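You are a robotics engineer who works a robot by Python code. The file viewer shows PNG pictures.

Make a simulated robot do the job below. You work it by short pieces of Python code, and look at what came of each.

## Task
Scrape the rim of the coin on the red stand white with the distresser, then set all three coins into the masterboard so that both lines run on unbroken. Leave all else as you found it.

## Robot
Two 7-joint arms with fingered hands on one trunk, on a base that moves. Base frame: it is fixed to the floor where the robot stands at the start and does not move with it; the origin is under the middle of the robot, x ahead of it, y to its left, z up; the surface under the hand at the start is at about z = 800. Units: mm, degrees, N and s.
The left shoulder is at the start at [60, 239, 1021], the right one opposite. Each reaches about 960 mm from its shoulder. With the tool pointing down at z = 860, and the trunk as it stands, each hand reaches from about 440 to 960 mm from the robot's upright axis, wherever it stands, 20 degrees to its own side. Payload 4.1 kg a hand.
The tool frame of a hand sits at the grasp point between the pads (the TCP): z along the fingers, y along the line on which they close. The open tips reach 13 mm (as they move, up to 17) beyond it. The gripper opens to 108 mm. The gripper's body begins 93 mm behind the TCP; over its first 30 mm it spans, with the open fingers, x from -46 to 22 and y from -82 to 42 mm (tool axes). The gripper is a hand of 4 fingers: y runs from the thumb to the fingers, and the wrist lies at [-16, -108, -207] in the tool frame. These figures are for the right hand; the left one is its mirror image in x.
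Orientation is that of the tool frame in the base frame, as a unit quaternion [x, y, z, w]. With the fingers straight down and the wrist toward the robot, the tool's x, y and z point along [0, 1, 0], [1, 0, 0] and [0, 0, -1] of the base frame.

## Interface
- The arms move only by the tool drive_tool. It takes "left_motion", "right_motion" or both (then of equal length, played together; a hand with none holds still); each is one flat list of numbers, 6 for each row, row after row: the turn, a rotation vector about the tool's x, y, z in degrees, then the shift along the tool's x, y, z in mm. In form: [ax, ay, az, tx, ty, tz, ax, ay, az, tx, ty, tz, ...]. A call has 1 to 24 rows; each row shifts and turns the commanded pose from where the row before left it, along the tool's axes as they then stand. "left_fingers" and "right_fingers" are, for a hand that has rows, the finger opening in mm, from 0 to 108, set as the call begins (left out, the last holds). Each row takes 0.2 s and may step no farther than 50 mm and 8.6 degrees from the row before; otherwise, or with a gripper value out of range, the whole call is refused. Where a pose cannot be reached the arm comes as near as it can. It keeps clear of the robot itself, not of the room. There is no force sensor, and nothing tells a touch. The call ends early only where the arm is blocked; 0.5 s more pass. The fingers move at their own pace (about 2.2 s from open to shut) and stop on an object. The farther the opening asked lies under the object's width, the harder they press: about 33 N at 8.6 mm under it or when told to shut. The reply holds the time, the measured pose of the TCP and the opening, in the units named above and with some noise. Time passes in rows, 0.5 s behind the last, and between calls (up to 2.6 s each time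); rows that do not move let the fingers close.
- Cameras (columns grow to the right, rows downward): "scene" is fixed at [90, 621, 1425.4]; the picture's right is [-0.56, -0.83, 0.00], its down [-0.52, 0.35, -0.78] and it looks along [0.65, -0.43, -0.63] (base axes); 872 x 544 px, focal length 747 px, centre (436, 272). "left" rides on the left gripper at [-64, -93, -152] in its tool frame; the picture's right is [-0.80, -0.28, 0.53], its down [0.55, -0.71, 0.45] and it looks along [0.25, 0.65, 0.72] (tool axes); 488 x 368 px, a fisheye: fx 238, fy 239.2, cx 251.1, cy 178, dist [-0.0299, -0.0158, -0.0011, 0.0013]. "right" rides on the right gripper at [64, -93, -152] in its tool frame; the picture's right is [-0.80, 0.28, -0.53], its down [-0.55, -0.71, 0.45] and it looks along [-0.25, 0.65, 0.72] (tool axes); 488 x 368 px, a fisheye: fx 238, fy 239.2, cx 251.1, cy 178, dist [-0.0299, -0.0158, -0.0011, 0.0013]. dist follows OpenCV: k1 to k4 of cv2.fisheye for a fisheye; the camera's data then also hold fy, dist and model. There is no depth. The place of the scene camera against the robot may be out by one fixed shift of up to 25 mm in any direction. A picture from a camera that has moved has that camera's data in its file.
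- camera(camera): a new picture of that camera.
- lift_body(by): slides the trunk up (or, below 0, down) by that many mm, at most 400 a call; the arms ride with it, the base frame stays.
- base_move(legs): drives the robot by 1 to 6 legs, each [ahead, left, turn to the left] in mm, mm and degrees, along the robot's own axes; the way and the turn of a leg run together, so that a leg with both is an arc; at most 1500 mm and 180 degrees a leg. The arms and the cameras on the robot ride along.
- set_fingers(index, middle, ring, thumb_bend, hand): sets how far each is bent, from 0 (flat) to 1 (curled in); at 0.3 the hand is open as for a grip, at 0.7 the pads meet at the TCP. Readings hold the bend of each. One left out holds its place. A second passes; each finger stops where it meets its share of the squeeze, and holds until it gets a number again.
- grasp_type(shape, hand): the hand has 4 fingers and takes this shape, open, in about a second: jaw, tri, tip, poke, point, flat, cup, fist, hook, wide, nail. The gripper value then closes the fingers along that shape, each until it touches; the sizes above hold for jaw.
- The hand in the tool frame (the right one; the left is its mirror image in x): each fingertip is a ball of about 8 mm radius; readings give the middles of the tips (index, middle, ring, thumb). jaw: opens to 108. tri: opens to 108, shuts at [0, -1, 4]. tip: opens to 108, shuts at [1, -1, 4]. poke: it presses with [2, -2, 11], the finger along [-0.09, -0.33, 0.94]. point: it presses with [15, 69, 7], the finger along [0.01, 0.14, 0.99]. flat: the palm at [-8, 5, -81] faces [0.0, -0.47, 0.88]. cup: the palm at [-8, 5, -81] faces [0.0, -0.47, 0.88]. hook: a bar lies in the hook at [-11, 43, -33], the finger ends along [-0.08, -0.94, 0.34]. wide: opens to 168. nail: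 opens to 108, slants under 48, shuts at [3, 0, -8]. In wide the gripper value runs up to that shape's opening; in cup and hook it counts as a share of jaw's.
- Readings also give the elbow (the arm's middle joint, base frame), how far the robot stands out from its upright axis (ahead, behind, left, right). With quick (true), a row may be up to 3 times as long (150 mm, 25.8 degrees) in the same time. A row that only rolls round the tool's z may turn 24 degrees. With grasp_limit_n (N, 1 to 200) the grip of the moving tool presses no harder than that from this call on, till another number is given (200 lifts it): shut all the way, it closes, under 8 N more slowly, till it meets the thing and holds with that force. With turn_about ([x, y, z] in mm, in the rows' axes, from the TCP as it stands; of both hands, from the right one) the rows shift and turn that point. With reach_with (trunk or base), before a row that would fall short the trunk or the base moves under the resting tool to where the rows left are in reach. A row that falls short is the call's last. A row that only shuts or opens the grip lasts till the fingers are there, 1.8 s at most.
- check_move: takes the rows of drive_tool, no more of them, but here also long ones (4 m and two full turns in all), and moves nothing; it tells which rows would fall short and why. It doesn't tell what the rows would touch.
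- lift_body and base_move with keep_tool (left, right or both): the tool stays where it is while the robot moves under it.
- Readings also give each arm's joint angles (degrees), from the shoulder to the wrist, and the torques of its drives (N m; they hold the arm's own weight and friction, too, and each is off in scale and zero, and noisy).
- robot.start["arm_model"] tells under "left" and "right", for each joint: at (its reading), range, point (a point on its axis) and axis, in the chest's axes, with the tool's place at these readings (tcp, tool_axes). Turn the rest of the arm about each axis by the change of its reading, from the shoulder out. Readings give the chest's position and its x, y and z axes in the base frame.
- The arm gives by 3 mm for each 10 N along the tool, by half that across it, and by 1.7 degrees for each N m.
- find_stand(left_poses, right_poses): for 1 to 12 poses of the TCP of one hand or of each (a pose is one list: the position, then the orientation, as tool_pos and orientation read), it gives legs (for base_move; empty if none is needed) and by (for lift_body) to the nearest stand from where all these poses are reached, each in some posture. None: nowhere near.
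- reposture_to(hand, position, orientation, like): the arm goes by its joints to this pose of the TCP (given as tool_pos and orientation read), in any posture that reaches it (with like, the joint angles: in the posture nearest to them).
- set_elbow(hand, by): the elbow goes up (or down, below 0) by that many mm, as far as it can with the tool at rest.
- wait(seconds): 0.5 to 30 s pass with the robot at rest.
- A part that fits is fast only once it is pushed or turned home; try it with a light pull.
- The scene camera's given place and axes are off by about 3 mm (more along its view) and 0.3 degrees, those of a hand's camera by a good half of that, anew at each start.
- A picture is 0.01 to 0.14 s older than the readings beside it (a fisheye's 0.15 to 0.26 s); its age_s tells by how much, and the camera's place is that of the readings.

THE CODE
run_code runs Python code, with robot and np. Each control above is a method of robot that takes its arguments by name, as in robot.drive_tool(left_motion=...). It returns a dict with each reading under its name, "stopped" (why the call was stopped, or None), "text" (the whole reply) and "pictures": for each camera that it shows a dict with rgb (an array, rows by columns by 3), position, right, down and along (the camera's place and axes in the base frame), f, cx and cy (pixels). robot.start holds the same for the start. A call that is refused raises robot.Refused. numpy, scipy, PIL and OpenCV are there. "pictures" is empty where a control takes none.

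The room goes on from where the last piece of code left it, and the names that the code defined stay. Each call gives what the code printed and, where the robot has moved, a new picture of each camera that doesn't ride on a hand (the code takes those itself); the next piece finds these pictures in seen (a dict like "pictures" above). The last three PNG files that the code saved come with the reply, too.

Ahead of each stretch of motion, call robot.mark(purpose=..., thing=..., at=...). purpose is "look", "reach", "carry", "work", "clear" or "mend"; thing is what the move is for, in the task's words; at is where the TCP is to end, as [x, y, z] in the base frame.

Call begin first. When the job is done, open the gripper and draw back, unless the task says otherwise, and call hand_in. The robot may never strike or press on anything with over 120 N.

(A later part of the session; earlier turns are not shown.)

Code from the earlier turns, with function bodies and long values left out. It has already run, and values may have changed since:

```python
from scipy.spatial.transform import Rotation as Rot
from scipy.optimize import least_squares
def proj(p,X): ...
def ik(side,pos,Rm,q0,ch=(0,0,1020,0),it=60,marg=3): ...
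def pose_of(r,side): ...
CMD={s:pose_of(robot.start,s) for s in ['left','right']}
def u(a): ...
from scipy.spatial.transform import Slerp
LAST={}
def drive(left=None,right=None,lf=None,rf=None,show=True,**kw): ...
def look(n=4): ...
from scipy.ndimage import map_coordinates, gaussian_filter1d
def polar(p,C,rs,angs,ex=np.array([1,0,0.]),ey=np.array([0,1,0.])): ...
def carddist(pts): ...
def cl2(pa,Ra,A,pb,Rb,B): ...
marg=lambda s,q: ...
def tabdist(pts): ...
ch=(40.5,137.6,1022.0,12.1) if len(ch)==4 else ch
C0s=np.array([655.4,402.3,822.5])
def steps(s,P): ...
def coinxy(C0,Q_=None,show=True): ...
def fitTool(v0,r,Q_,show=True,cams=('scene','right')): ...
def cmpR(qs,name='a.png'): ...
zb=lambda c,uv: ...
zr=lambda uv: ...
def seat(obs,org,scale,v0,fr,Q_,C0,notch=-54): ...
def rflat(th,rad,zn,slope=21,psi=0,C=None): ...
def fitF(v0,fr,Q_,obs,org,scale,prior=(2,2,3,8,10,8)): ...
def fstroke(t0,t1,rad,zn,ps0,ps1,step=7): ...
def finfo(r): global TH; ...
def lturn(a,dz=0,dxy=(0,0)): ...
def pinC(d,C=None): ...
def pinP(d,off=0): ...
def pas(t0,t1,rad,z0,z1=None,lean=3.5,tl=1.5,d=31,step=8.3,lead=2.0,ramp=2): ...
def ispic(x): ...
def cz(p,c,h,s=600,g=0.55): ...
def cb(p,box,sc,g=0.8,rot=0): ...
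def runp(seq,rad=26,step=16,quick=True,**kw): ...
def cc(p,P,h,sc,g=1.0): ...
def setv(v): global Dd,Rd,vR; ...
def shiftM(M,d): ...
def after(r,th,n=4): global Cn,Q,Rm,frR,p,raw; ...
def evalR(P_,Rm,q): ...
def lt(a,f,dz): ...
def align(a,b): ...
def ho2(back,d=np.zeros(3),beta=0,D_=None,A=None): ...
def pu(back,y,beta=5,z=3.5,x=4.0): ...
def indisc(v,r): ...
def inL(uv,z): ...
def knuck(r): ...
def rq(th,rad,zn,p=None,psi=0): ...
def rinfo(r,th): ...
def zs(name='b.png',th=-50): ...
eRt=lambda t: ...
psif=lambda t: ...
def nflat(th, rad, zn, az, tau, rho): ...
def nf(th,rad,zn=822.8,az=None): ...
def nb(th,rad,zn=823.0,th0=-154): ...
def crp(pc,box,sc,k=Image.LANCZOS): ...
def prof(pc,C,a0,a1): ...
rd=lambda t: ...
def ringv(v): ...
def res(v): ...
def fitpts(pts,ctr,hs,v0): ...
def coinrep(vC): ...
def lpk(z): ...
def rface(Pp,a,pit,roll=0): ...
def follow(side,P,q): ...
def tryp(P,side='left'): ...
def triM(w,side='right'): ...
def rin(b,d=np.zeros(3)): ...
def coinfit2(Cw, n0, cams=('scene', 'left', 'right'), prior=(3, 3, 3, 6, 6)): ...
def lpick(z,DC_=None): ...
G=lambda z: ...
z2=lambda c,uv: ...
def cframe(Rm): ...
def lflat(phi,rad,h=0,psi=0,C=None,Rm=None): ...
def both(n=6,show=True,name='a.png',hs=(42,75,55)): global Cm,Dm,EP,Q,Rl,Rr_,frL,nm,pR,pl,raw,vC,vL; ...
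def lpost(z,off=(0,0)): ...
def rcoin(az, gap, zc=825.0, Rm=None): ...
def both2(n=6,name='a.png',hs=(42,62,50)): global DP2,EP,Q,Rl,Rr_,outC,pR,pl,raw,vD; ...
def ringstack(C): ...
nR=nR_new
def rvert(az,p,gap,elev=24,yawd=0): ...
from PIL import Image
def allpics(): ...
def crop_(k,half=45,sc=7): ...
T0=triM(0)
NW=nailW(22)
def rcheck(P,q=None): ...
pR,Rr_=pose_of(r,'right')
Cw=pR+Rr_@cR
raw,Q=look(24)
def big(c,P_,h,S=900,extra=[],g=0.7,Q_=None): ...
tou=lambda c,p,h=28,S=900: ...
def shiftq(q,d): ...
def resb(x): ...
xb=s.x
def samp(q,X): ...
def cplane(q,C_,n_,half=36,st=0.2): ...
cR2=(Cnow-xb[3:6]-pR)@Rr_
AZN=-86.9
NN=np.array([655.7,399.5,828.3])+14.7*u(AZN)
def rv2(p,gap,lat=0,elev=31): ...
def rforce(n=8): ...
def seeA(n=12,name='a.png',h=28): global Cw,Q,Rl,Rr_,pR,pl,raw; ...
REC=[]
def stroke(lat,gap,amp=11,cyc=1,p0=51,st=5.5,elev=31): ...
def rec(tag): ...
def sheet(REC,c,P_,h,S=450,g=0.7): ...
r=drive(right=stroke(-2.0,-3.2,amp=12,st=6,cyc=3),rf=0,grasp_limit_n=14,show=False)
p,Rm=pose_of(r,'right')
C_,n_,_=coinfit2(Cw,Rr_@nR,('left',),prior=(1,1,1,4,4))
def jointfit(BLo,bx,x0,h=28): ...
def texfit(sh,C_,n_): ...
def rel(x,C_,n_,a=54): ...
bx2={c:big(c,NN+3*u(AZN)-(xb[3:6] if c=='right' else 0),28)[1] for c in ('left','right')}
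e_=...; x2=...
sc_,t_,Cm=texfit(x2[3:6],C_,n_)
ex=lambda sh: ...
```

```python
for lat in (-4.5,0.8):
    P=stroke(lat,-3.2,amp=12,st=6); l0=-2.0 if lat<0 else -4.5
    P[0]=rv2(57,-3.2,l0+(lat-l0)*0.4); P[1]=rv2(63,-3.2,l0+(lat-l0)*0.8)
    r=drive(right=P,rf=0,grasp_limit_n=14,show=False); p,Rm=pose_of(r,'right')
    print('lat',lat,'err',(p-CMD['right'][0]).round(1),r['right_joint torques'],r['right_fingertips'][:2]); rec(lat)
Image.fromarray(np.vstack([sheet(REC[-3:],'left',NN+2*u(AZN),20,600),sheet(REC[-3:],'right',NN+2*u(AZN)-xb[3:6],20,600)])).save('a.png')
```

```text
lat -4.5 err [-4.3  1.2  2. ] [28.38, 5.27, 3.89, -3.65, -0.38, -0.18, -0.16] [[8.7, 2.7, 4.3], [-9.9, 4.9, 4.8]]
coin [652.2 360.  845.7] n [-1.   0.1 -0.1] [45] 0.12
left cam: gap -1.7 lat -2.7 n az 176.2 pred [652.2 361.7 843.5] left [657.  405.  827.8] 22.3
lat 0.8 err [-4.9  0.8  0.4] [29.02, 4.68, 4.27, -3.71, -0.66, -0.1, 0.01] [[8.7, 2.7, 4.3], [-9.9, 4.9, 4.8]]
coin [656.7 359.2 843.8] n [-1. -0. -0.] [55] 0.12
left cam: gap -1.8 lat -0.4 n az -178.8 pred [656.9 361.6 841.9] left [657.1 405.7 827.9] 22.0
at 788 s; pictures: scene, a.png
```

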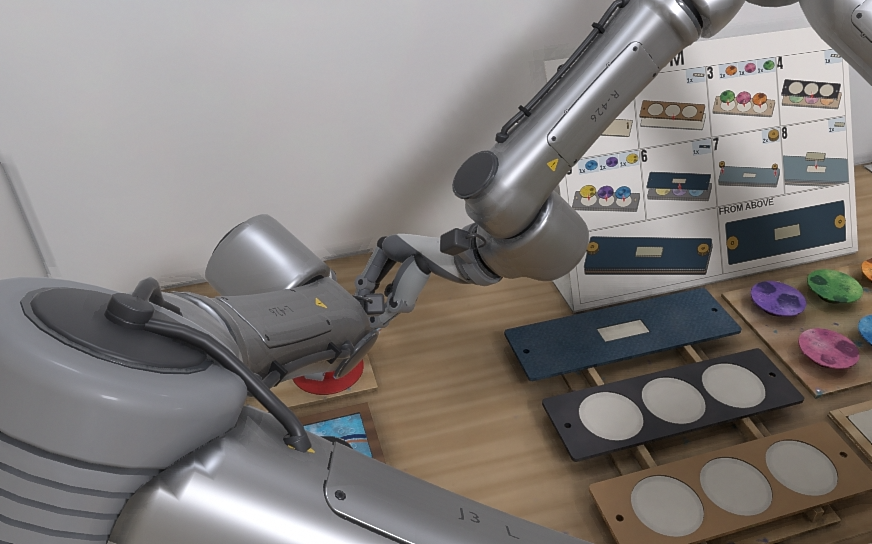

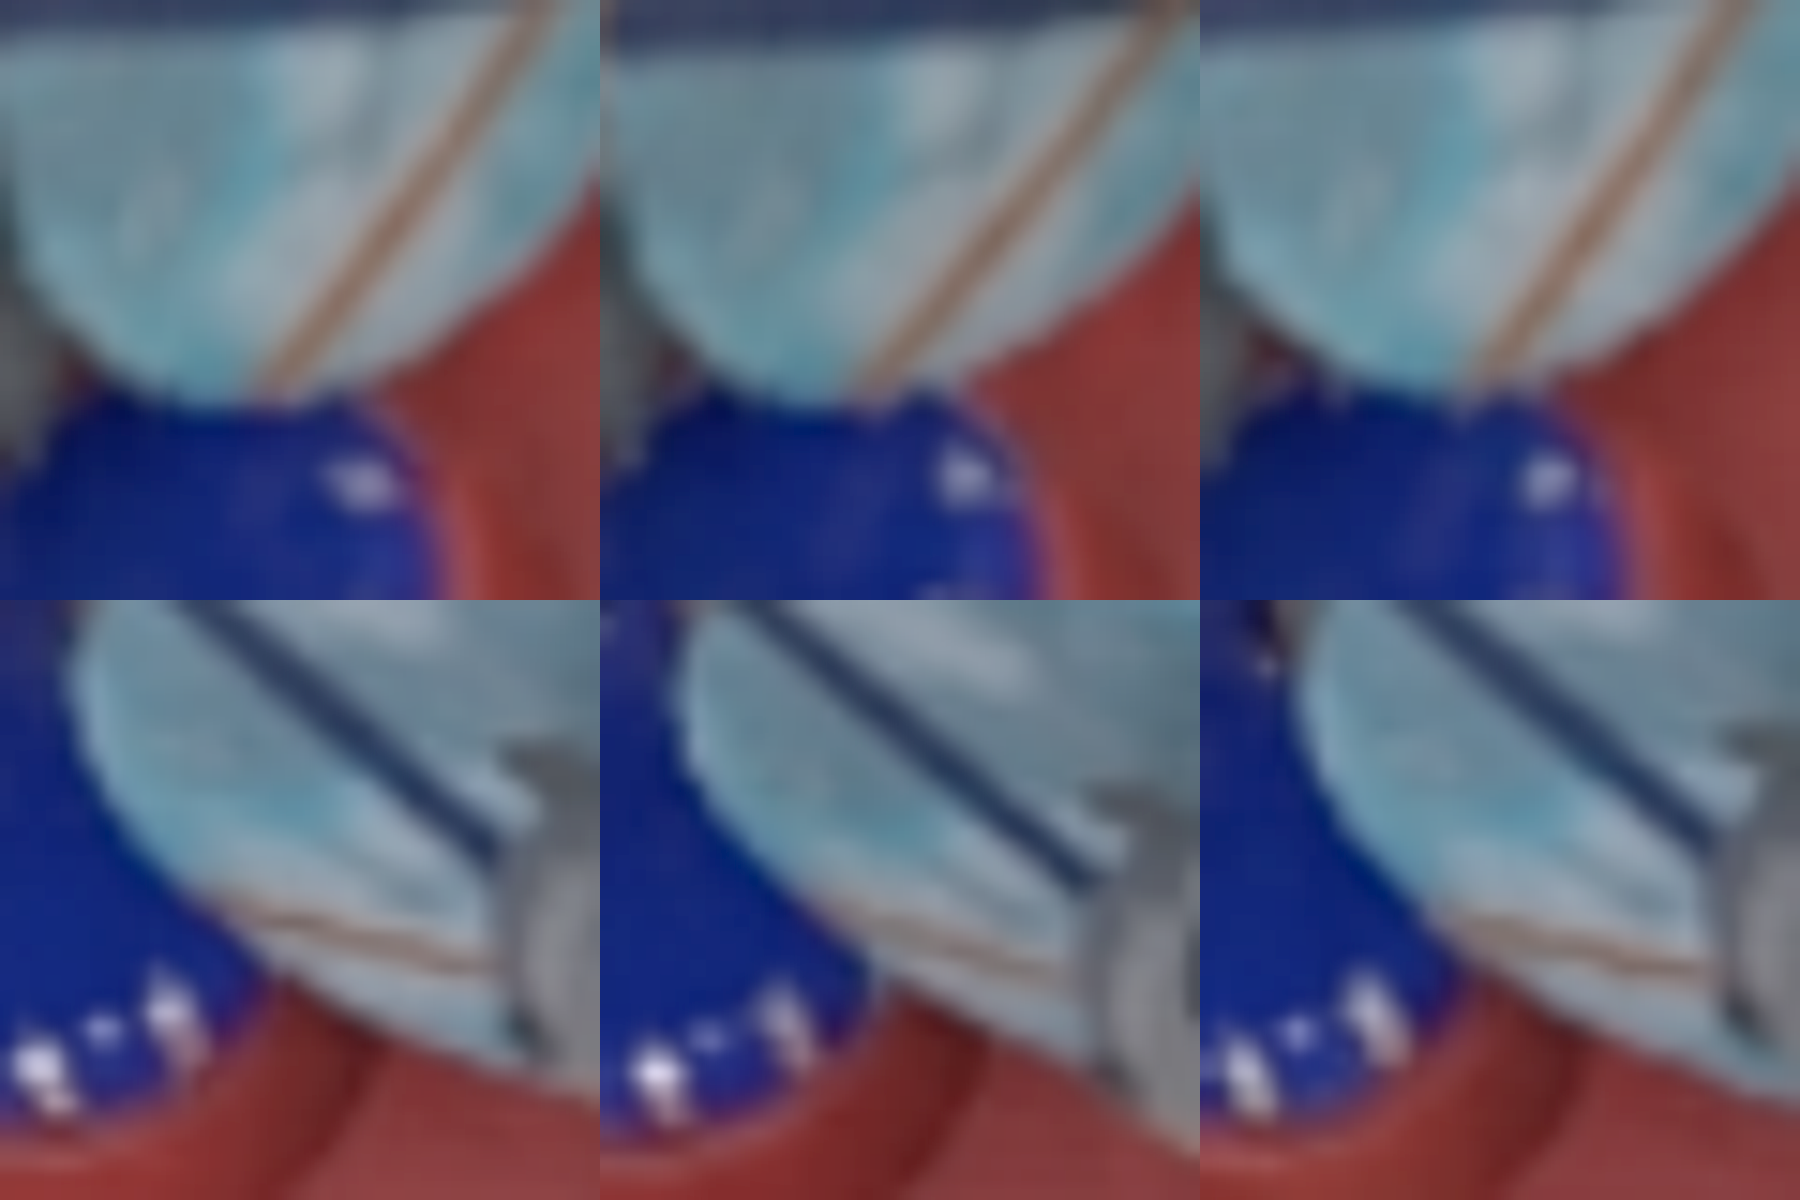

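```python
for ps in ((57,63,66,66),(60,54,48,42,37,37)):
    r=drive(right=[rv2(p,-3.2,0.3) for p in ps],rf=0,grasp_limit_n=14,show=False); p,Rm=pose_of(r,'right')
    print('p',ps[-1],'err',(p-CMD['right'][0]).round(1),r['right_joint torques'],r['right_fingertips'][:2]); rec(ps[-1])
Image.fromarray(np.vstack([sheet(REC[-3:],'left',NN+2*u(AZN),30,600),sheet(REC[-3:],'right',NN+2*u(AZN)-xb[3:6],30,600)])).save('a.png')
```

```text
p 66 err [-5.2  0.9 -0.1] [25.43, 6.64, 1.87, -4.43, -0.27, -0.43, -0.03] [[8.7, 2.7, 4.3], [-9.9, 4.9, 4.8]]
coin [656.  359.8 844.8] n [-1. -0. -0.] [44] 0.11
left cam: gap -1.8 lat -1.4 n az -178.0 pred [656.2 361.7 841.4] left [657.2 405.8 828.1] 22.0
p 37 err [-4.1 -0.8 -0.8] [29.18, 3.86, 6.75, -2.24, -1.07, -0.04, 0.05] [[8.9, 4.0, 4.4], [-9.6, 5.1, 3.8]]
coin [655.6 358.8 842.6] n [-1.  0.  0.] [56] 0.12
left cam: gap -2.1 lat -0.7 n az 179.5 pred [657.2 359.9 840.7] left [656.8 406.4 828. ] 21.6
at 791 s; pictures: scene, a.png
```

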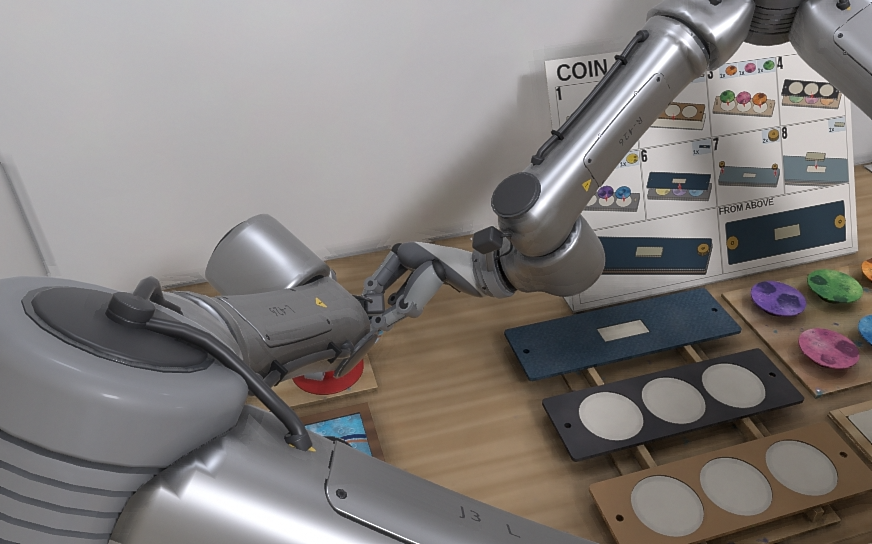

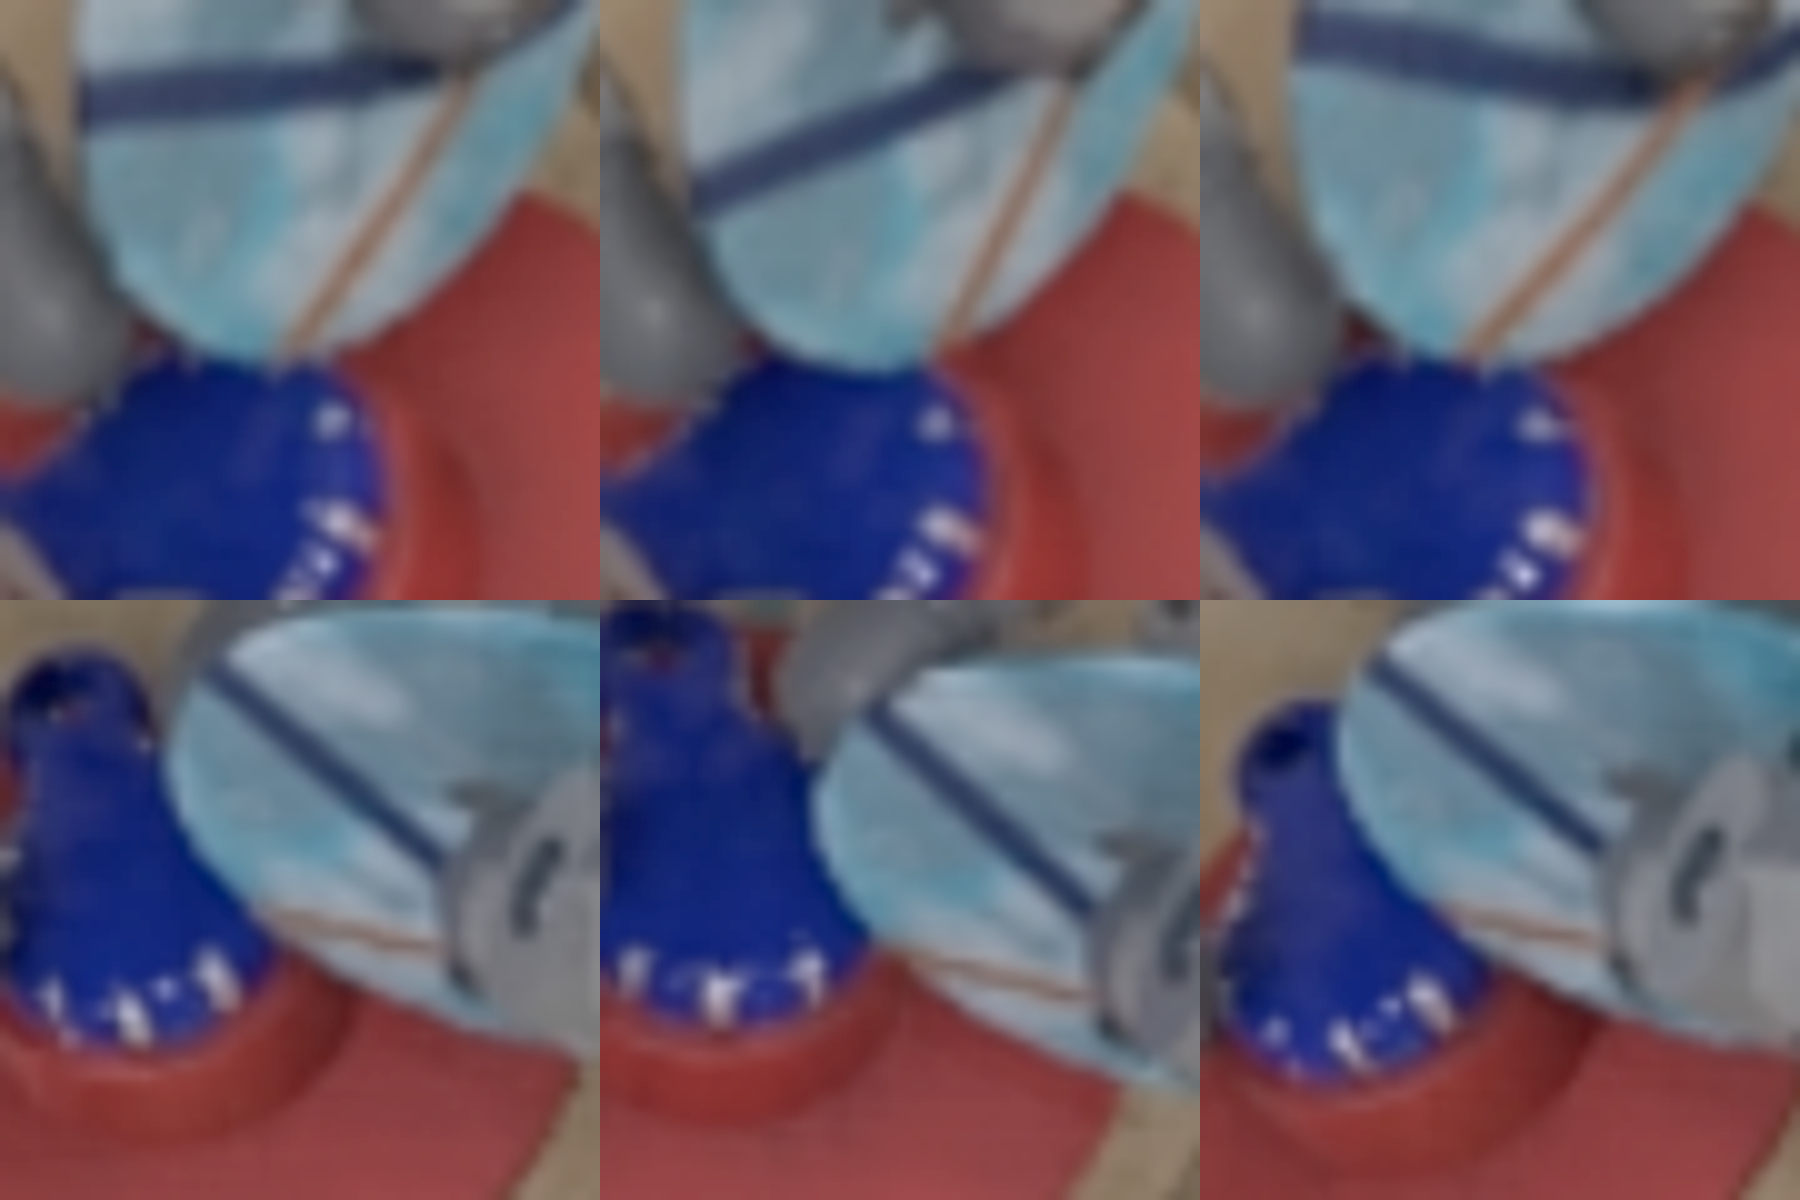

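```python
L0=CMD['left']; print(L0[0],LAST['r']['left_fingertips'],LAST['r']['left_gripper_width'])
dS=9*u(-90)
PLs=[(L0[0]+dS*f+np.array([0,0,z]),L0[1]) for f,z in ((0,0),(0,1.5),(0,3.2),(0.15,3.4),(0.4,3.4),(0.7,3.4),(0.92,3.4),(1,3.0),(1,1.5),(1,0.3))]
PRs=[rv2(p,g,0,e) for p,g,e in ((39,0,31),(42,6,29),(45,12,25),(48,15,21),(50,16,19),(51,16,18))]
print(steps('left',PLs),steps('right',PRs),PRs[-1][0])
robot.mark(purpose='work',thing='distresser, to the edge of the red post for the rim of the coin',at=PLs[-1][0].round().tolist())
r=drive(left=PLs,right=PRs)
raw,Q=look(16); pR,Rr_=pose_of(r,'right'); pl,Rl=pose_of(r,'left'); Cw=pR+Rr_@cR2+xb[3:6]
C_,n_,_=coinfit2(Cw,Rr_@nR,('left',),prior=(1,1,1,4,4)); print(Cw)
NP2=NN+dS
ims=[big(c,NP2-(xb[3:6] if c=='right' else 0),28) for c in ('left','right')]; bx2={c:b for c,(_,b) in zip(('left','right'),ims)}
Image.fromarray(np.hstack([a for a,_ in ims])).save('a.png')
```

```text
[655.6 406.  823. ] [[-2.5, 17.9, -7.3], [9.3, -3.1, -62.5], [28.5, -4.6, -71.2], [-0.2, -20.2, -9.5]] 21.6
(np.float64(0.0), np.float64(2.7)) (np.float64(3.0), np.float64(6.4)) [660.8 332.1 849.1]
t 793.5 stopped None chest [39.0, 136.9, 1013.3]
left [658.  395.7 828.2] err [ 2.4 -1.3  4.9] rot [-0.6 -0.2 -0.1] w 22.3 tips [[-2.5, 17.9, -7.3], [9.7, -1.5, -62.5], [28.5, -4.6, -71.2], [-0.3, -19.7, -9.3]] bend [0.71, 1.0, 1.0, 0.29] 
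   q [110.0, 59.6, -120.2, 113.9, 73.7, -20.5, 45.1] tau [19.59, 3.02, 8.69, -2.64, -0.27, -0.01, 0.05]
right [656.9 333.9 849.9] err [-3.9  1.8  0.8] rot [-0.4  0.1  0.3] w 0.0 tips [[8.9, 4.0, 4.4], [-9.5, 4.8, 4.8], [-27.1, -3.6, -71.3], [1.9, -9.5, 2.5]] bend [0.71, 0.71, 1.0, 0.7] 
   q [122.5, 32.7, -119.1, 105.7, -137.5, 39.1, -15.4] tau [27.43, 5.52, 4.19, -4.24, -0.53, 0.48, -0.09]
coin [657.3 338.9 841.5] n [-1. -0.  0.] [74] 0.13
[658.2 341.6 842.3]
at 793 s; pictures: scene, a.png
```

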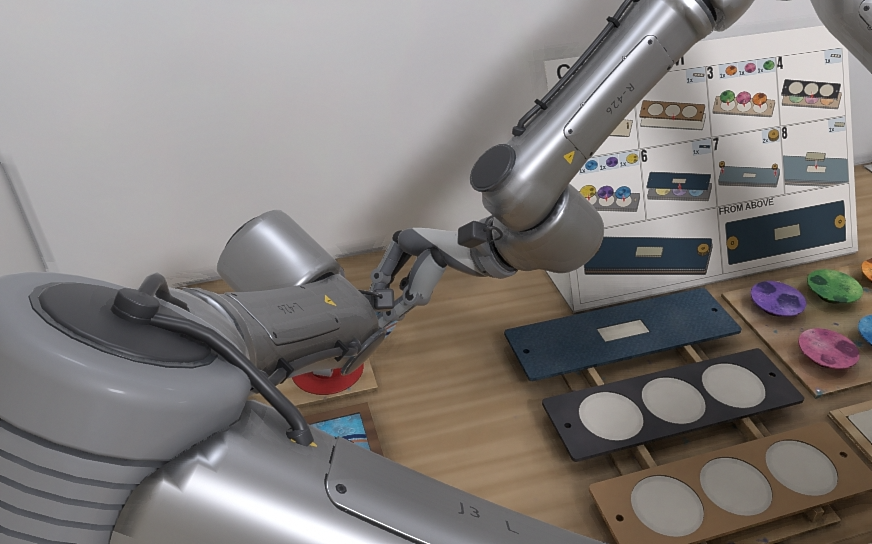

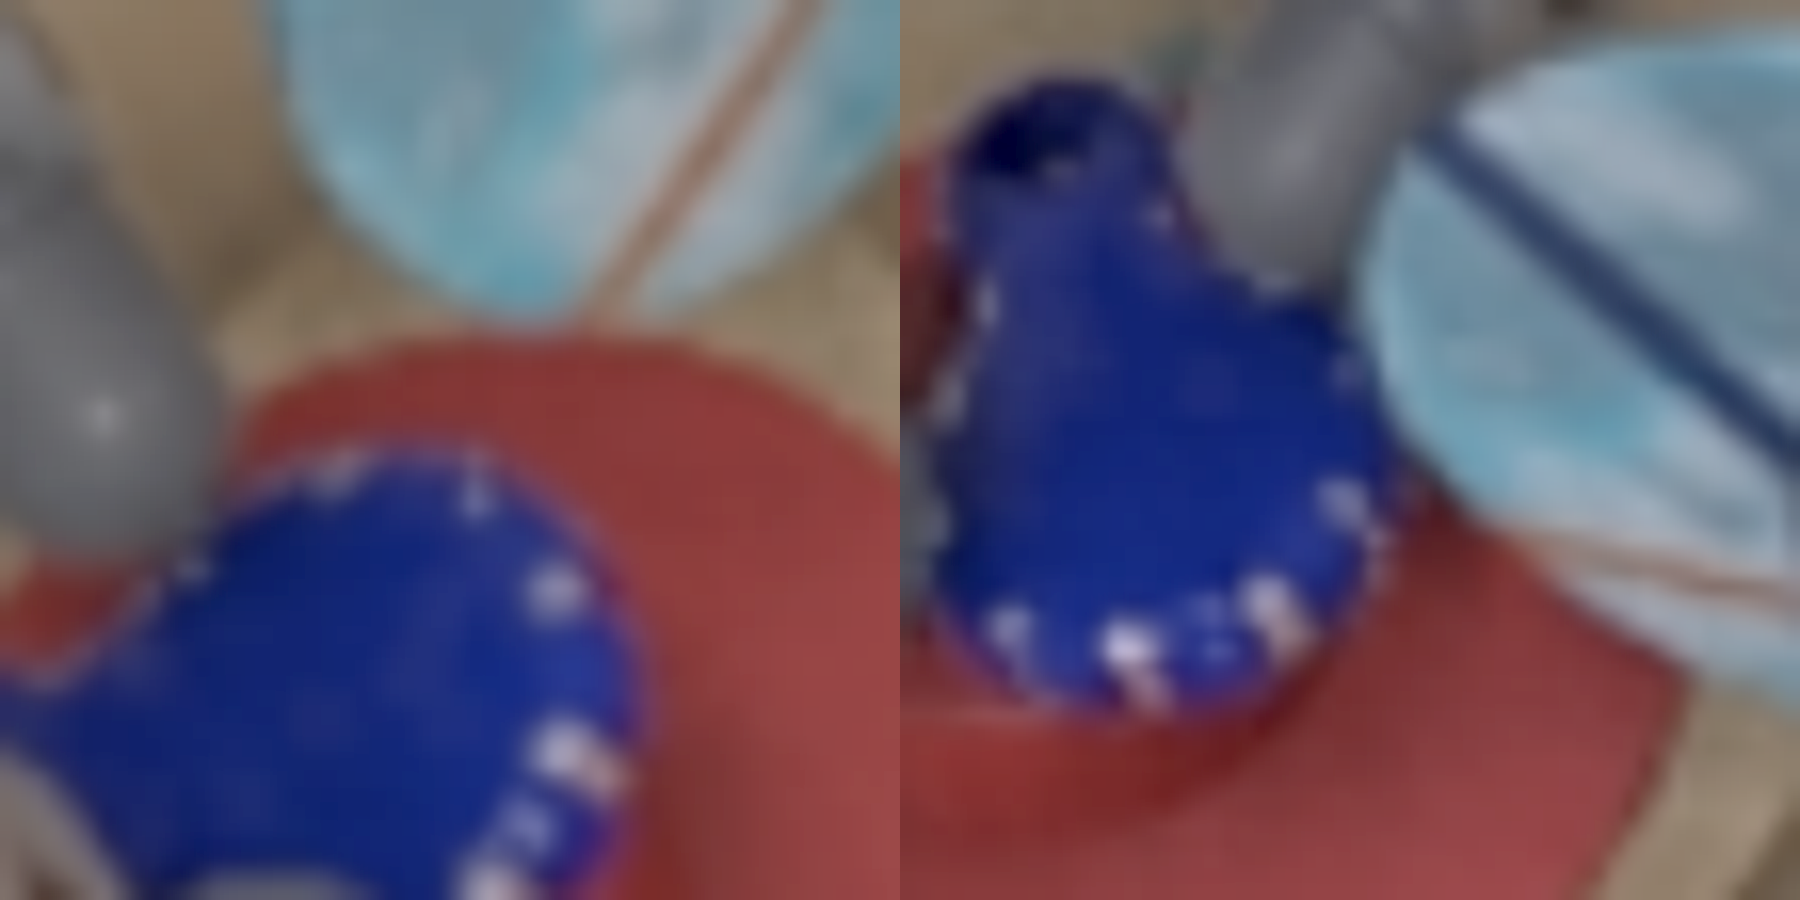

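```python
x3,e_=jointfit({'left':{126:(192,568),90:(335,478),54:(476,497),18:(555,590),-18:(565,750),-54:(490,882)},'right':{126:(372,292),90:(448,370),54:(440,497),18:(368,600),-18:(228,645),-54:(110,625)}},bx2,np.r_[x2[:2]+dS[:2],x2[2:]]); print(x3.round(1),e_)
sc_,t_,Cm=texfit(x3[3:6],C_,n_); print(sc_,t_,Cm,n_); rel(x3,Cm,n_); rel(x3,C_,n_)
# red base outline in the left picture
def basefit(q):
    c=np.r_[C0s[:2],807.5]; angs=np.arange(-190,-60,3.); rs=np.arange(35,45,0.1)
    im=polar(q,c,rs,angs,np.array([1.,0,0]),np.array([0,1.,0])); red=im[...,0]-im[...,1]
    g=-gaussian_filter1d(red,3,axis=1,order=1,mode='nearest'); k=g.argmax(1); ok=(red[:,0]>45)&(red[:,-1]<40)
    X=c[:2]+rs[k][:,None]*np.stack([np.cos(np.radians(angs)),np.sin(np.radians(angs))],1); X=X[ok]
    s=least_squares(lambda v:np.linalg.norm(X-v,axis=1)-40,c[:2],loss='soft_l1',f_scale=0.3); return s.x,ok.sum()
print(basefit(Q['left']))
print('coin in right',(Cm-x3[3:6]-pR)@Rr_)
```

```text
[ 655.4  390.  -141.2    3.    -1.4   -1.6] 0.6992477419407394
0.9895015134597116 -1.75 [655.6 339.7 843.6] [-1. -0.  0.]
notch az -87.2 gap to mouth corner 7.01 lat -1.17 elev 23
notch az -87.2 gap to mouth corner 7.01 lat 0.58 elev 20
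(array([656. , 401.8]), np.int64(44))
coin in right [ 2.6 -5.1  7.9]
at 793 s; pictures: none, as the robot has not moved
```

```python
Cc=np.array([656.7,339.2,842.3]); cR2=(Cc-np.array([2.6,-1.7,-0.8])-pR)@Rr_; print(cR2)
OFFA=Cc-(CMD['right'][0]+CMD['right'][1]@cR2); print(OFFA)
AZN=-87.2; NN=np.array([655.4,390.0,828.3])+14.7*u(AZN); xb=np.r_[x3[:3],2.6,-1.7,-0.8]
EL=19
P=[rv2(51,g,0.6,EL) for g in (4,1,-1,-2.2)]+stroke(0.6,-2.4,amp=12,st=6,elev=EL)+stroke(-0.4,-2.6,amp=12,st=6,elev=EL)
print(steps('right',P)); 
robot.mark(purpose='work',thing='rim of the coin from the red stand, in a notch of the distresser',at=P[-1][0].round().tolist())
r=drive(right=P,rf=0,grasp_limit_n=14); rec('low')
```

```text
[ 1.1 -3.6  9.4]
[-1.4  0.  -0.1]
(np.float64(6.0), np.float64(3.7))
t 798.2 stopped None chest [39.9, 135.5, 1014.1]
right [657.3 340.9 845.9] err [-3.9  0.2  1.3] rot [0.2 0.1 0.1] w 0.0 tips [[8.9, 4.0, 4.4], [-9.5, 3.7, 4.3], [-27.1, -3.6, -71.3], [1.9, -9.5, 2.5]] bend [0.71, 0.71, 1.0, 0.7] 
   q [121.5, 31.6, -118.5, 104.6, -138.1, 39.7, -14.8] tau [27.16, 4.22, 4.4, -3.25, -0.75, -0.25, -0.02]
coin [657.5 346.6 838. ] n [-1.   0.1 -0.1] [59] 0.15
left cam: gap -1.4 lat 3.9 n az 174.9 pred [657.1 346.3 838.4] left [657.9 396.2 828.3] 21.4
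at 798 s; pictures: scene, a.png
```

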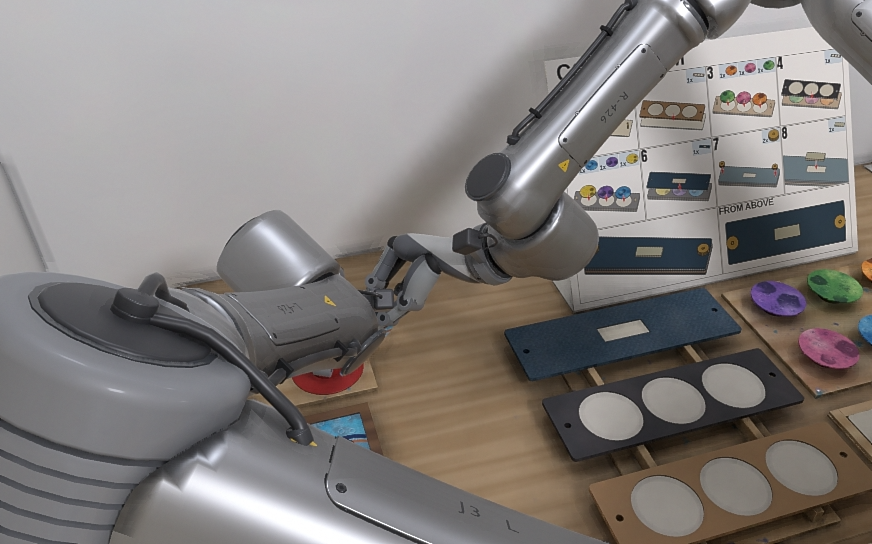

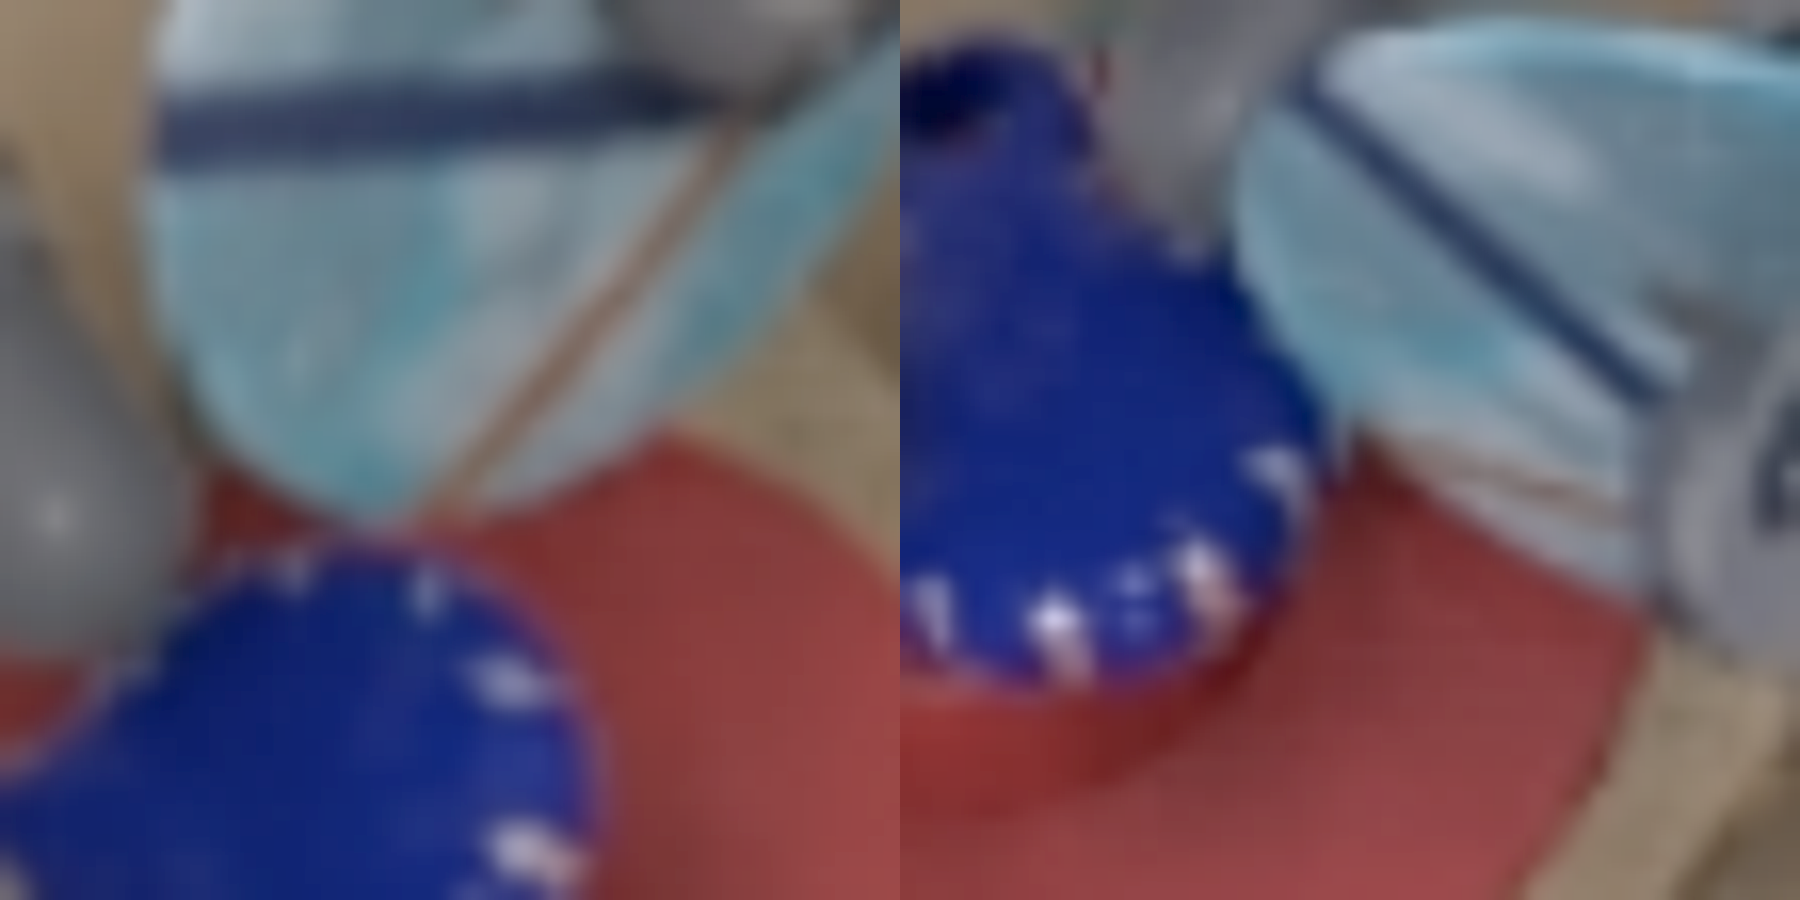

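```python
P=[rv2(51,g,l,EL) for g,l in ((-0.5,-0.4),(1.5,-0.8),(2.5,-1.6),(2.5,-2.1),(2,-2.1))]
r=drive(right=P,rf=0,grasp_limit_n=14); rec('back')
```

```text
t 799.7 stopped None chest [40.0, 136.0, 1014.0]
right [655.1 337.4 845.8] err [-4.6  1.2 -0.3] rot [-0.2  0.1  0.2] w 0.0 tips [[8.9, 4.0, 4.4], [-8.7, 5.1, 3.4], [-27.1, -3.6, -71.3], [1.9, -9.5, 2.5]] bend [0.71, 0.71, 1.0, 0.7] 
   q [121.7, 32.2, -118.5, 105.5, -138.1, 40.0, -14.9] tau [28.76, 6.5, 4.18, -4.09, -0.53, 0.43, 0.01]
coin [655.4 342.7 837.8] n [-1.  0. -0.] [70] 0.11
left cam: gap 2.1 lat 0.6 n az 177.7 pred [654.9 342.7 838.2] left [657.9 395.9 828.3] 21.6
at 800 s; pictures: scene, a.png
```

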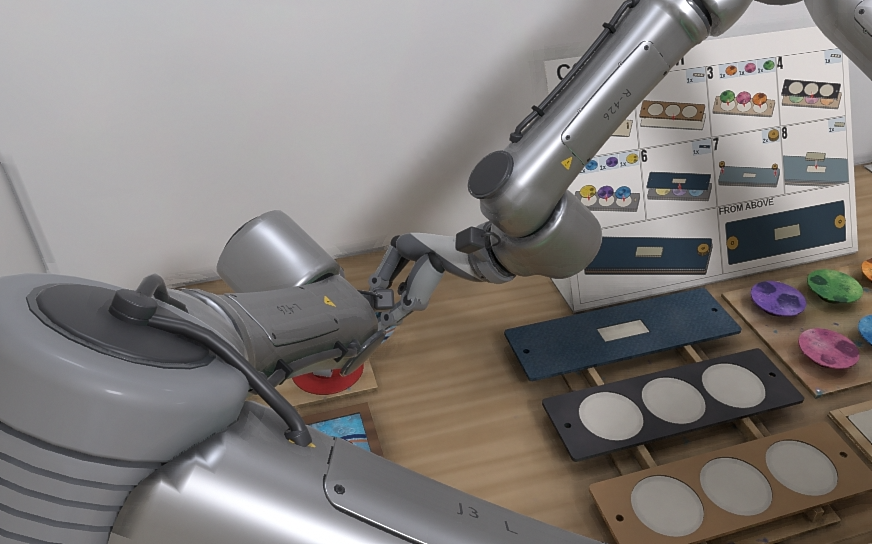

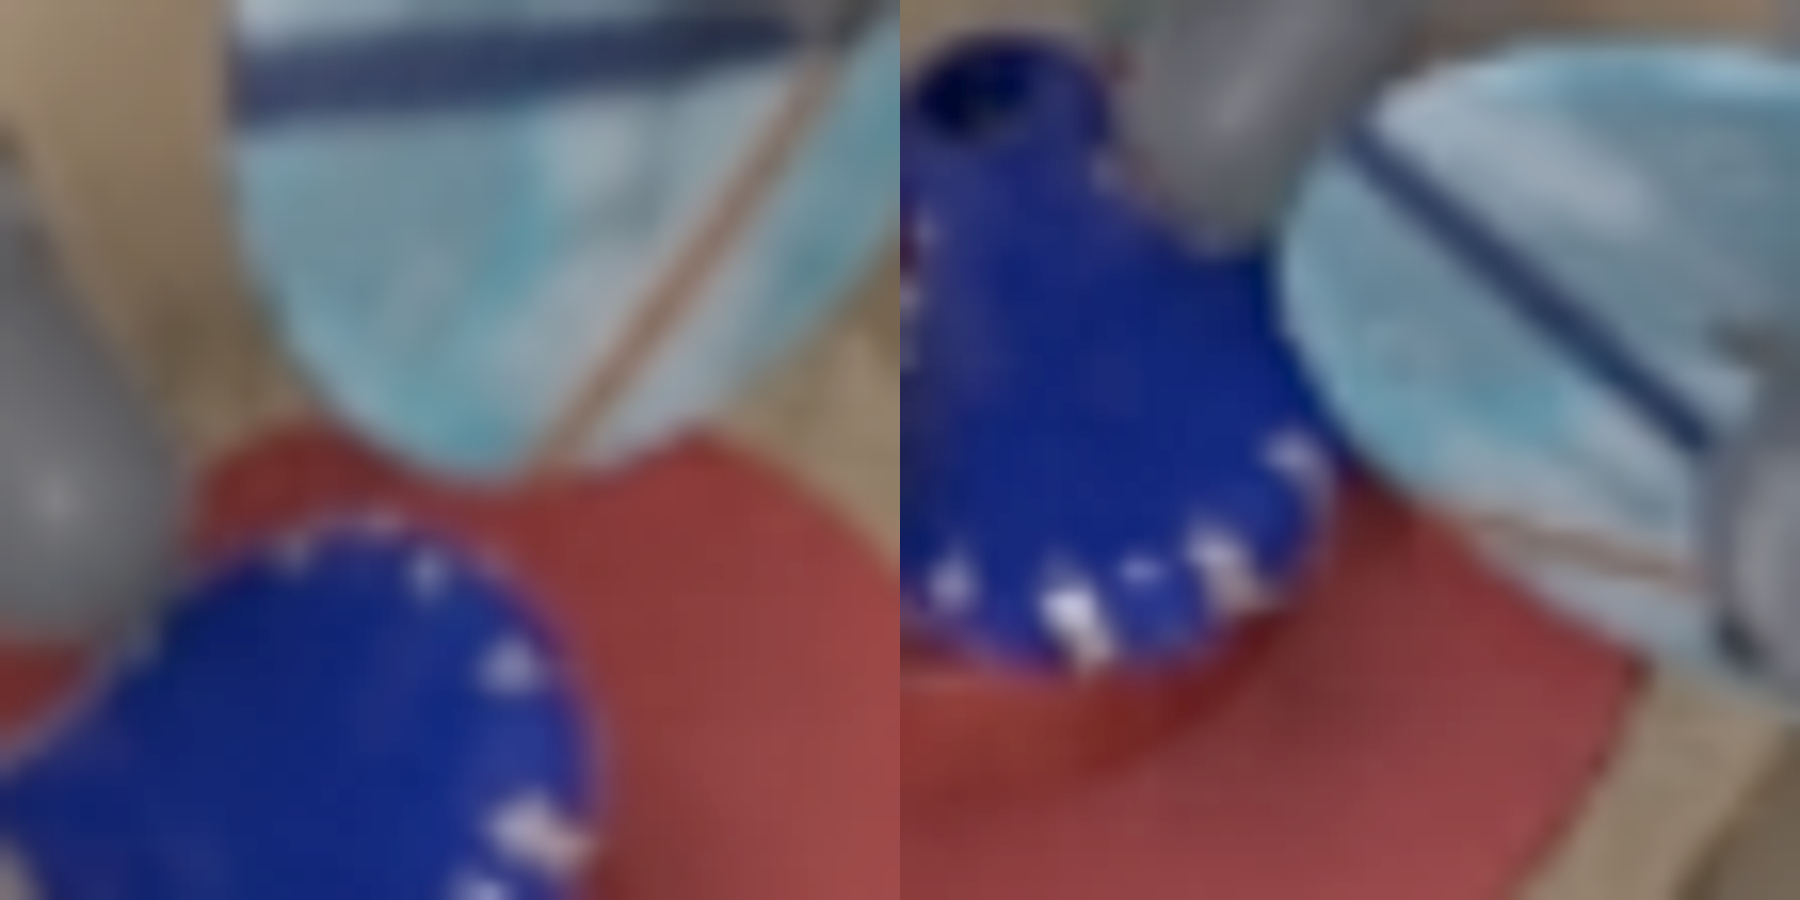

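```python
def recal():
    global cR2,OFFA,nR2,C_,n_
    C_,n_,_=coinfit2(Cw,Rr_@nR,('left',),prior=(1.5,1.5,1.5,6,6)); nR2=n_@Rr_
    cR2=(C_-xb[3:6]-pR)@Rr_; OFFA=C_-(CMD['right'][0]+CMD['right'][1]@cR2); print('cR2',cR2,'nR2',(nR2*100).round(),'OFFA',OFFA)
recal()
def rv2(p,gap,lat=0,elev=31):
    Z=np.array([0,0,1.]); e1=Z-(Z@nR2)*nR2; e1/=np.linalg.norm(e1); Rc=np.stack([e1,np.cross(nR2,e1),nR2],1)
    n=-u(AZN+90); f1=np.cos(np.radians(p))*u(AZN+180)-np.sin(np.radians(p))*Z; Rm=np.stack([f1,np.cross(n,f1),n],1)@Rc.T
    C=NN+(31.75+gap)*(np.cos(np.radians(elev))*u(AZN)+np.sin(np.radians(elev))*Z)+lat*u(AZN+90)
    return C-OFFA-Rm@cR2,Rm
P=[rv2(51,g,-1.0,EL) for g in (2,1.2,0.3,-0.6,-1.4,-1.8)]; P[0]=(P[0][0],Slerp([0,1],Rot.from_matrix([CMD['right'][1],P[0][1]]))(0.6).as_matrix())
print(steps('right',P),cl2(pl,Rl,NW,*rv2(63,-3,-1,EL),T0),cl2(pl,Rl,NW,*rv2(39,-3,-1,EL),T0))
q,e,ptr=ik('right',*rv2(39,-3,-1,EL),np.array(r['right_joint angles'],float),ch); print(e,marg('right',q),carddist(ptr),tabdist(ptr))
r=drive(right=P,rf=0,grasp_limit_n=14); rec('in')
```

```text
coin [655.4 342.7 837.8] n [-1.  0. -0.] [71] 0.11
cR2 [ 0.8 -3.2  9.8] nR2 [  -1. -100.   -4.] OFFA [-2.1 -0.6 -1.1]
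(np.float64(3.3), np.float64(2.8)) (np.float64(9.1), 'index', 'index') (np.float64(15.5), 'index', 'index')
0.14677543101302373 6 124 128
t 801.4 stopped None chest [40.1, 135.8, 1014.0]
right [656.5 341.8 845.5] err [-5.2  1.  -0.9] rot [-0.1  0.1  0.2] w 0.0 tips [[9.6, 4.4, 4.1], [-8.7, 5.1, 3.4], [-27.1, -3.6, -71.3], [1.9, -9.5, 2.5]] bend [0.7, 0.71, 1.0, 0.7] 
   q [121.7, 32.9, -119.9, 103.1, -138.2, 32.1, -19.1] tau [28.44, 6.13, 4.41, -3.15, -0.44, 0.24, 0.0]
coin [656.2 347.6 838.9] n [-1.  -0.1  0. ] [61] 0.12
left cam: gap -2.1 lat -1.7 n az -176.3 pred [656.  346.8 837.5] left [657.9 395.8 828.3] 22.1
at 801 s; pictures: scene, a.png
```

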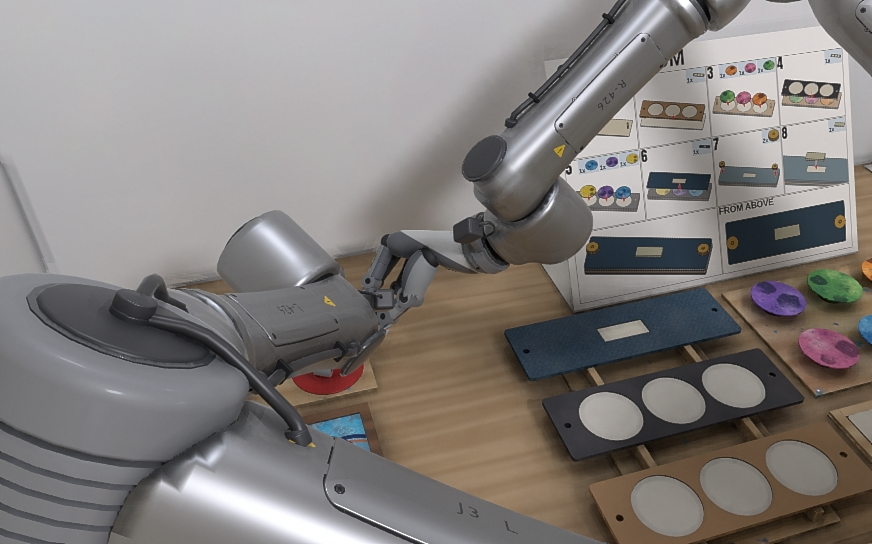

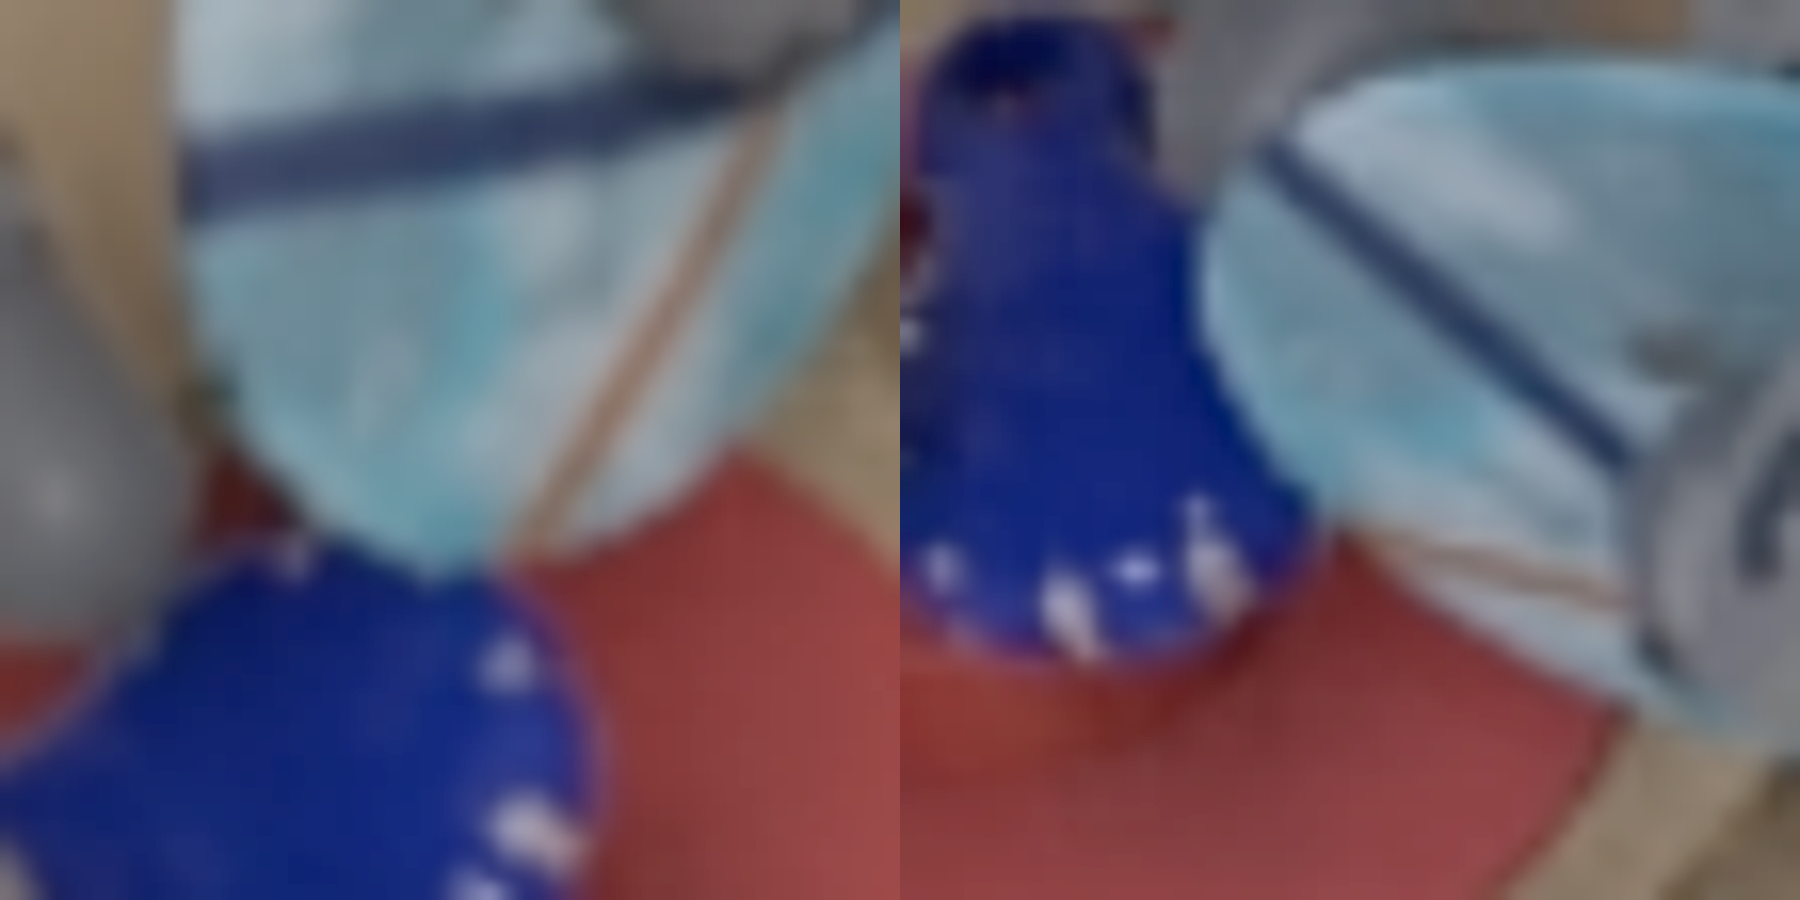

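```python
P=[rv2(52,-2.6,-0.6,EL)]+stroke(-0.5,-3.3,amp=12,st=6,p0=53,elev=EL,cyc=2)
r=drive(right=P,rf=0,grasp_limit_n=14); rec('seated')
```

```text
t 805.3 stopped None chest [39.6, 135.9, 1012.9]
right [658.4 344.2 847.2] err [-3.7  1.7  1.1] rot [0.3 0.  0.2] w 0.0 tips [[9.1, 4.1, 4.4], [-8.7, 5.1, 3.4], [-27.1, -3.6, -71.3], [1.9, -9.5, 2.5]] bend [0.71, 0.71, 1.0, 0.7] 
   q [122.0, 32.9, -119.5, 101.8, -133.5, 31.9, -24.4] tau [27.49, 4.78, 4.53, -3.38, -0.33, -0.42, -0.13]
coin [657.  348.6 839.9] n [-1.  -0.1  0. ] [62] 0.13
left cam: gap -2.6 lat -1.3 n az -175.3 pred [657.9 349.  839. ] left [657.9 396.  828.3] 22.2
at 805 s; pictures: scene, a.png
```

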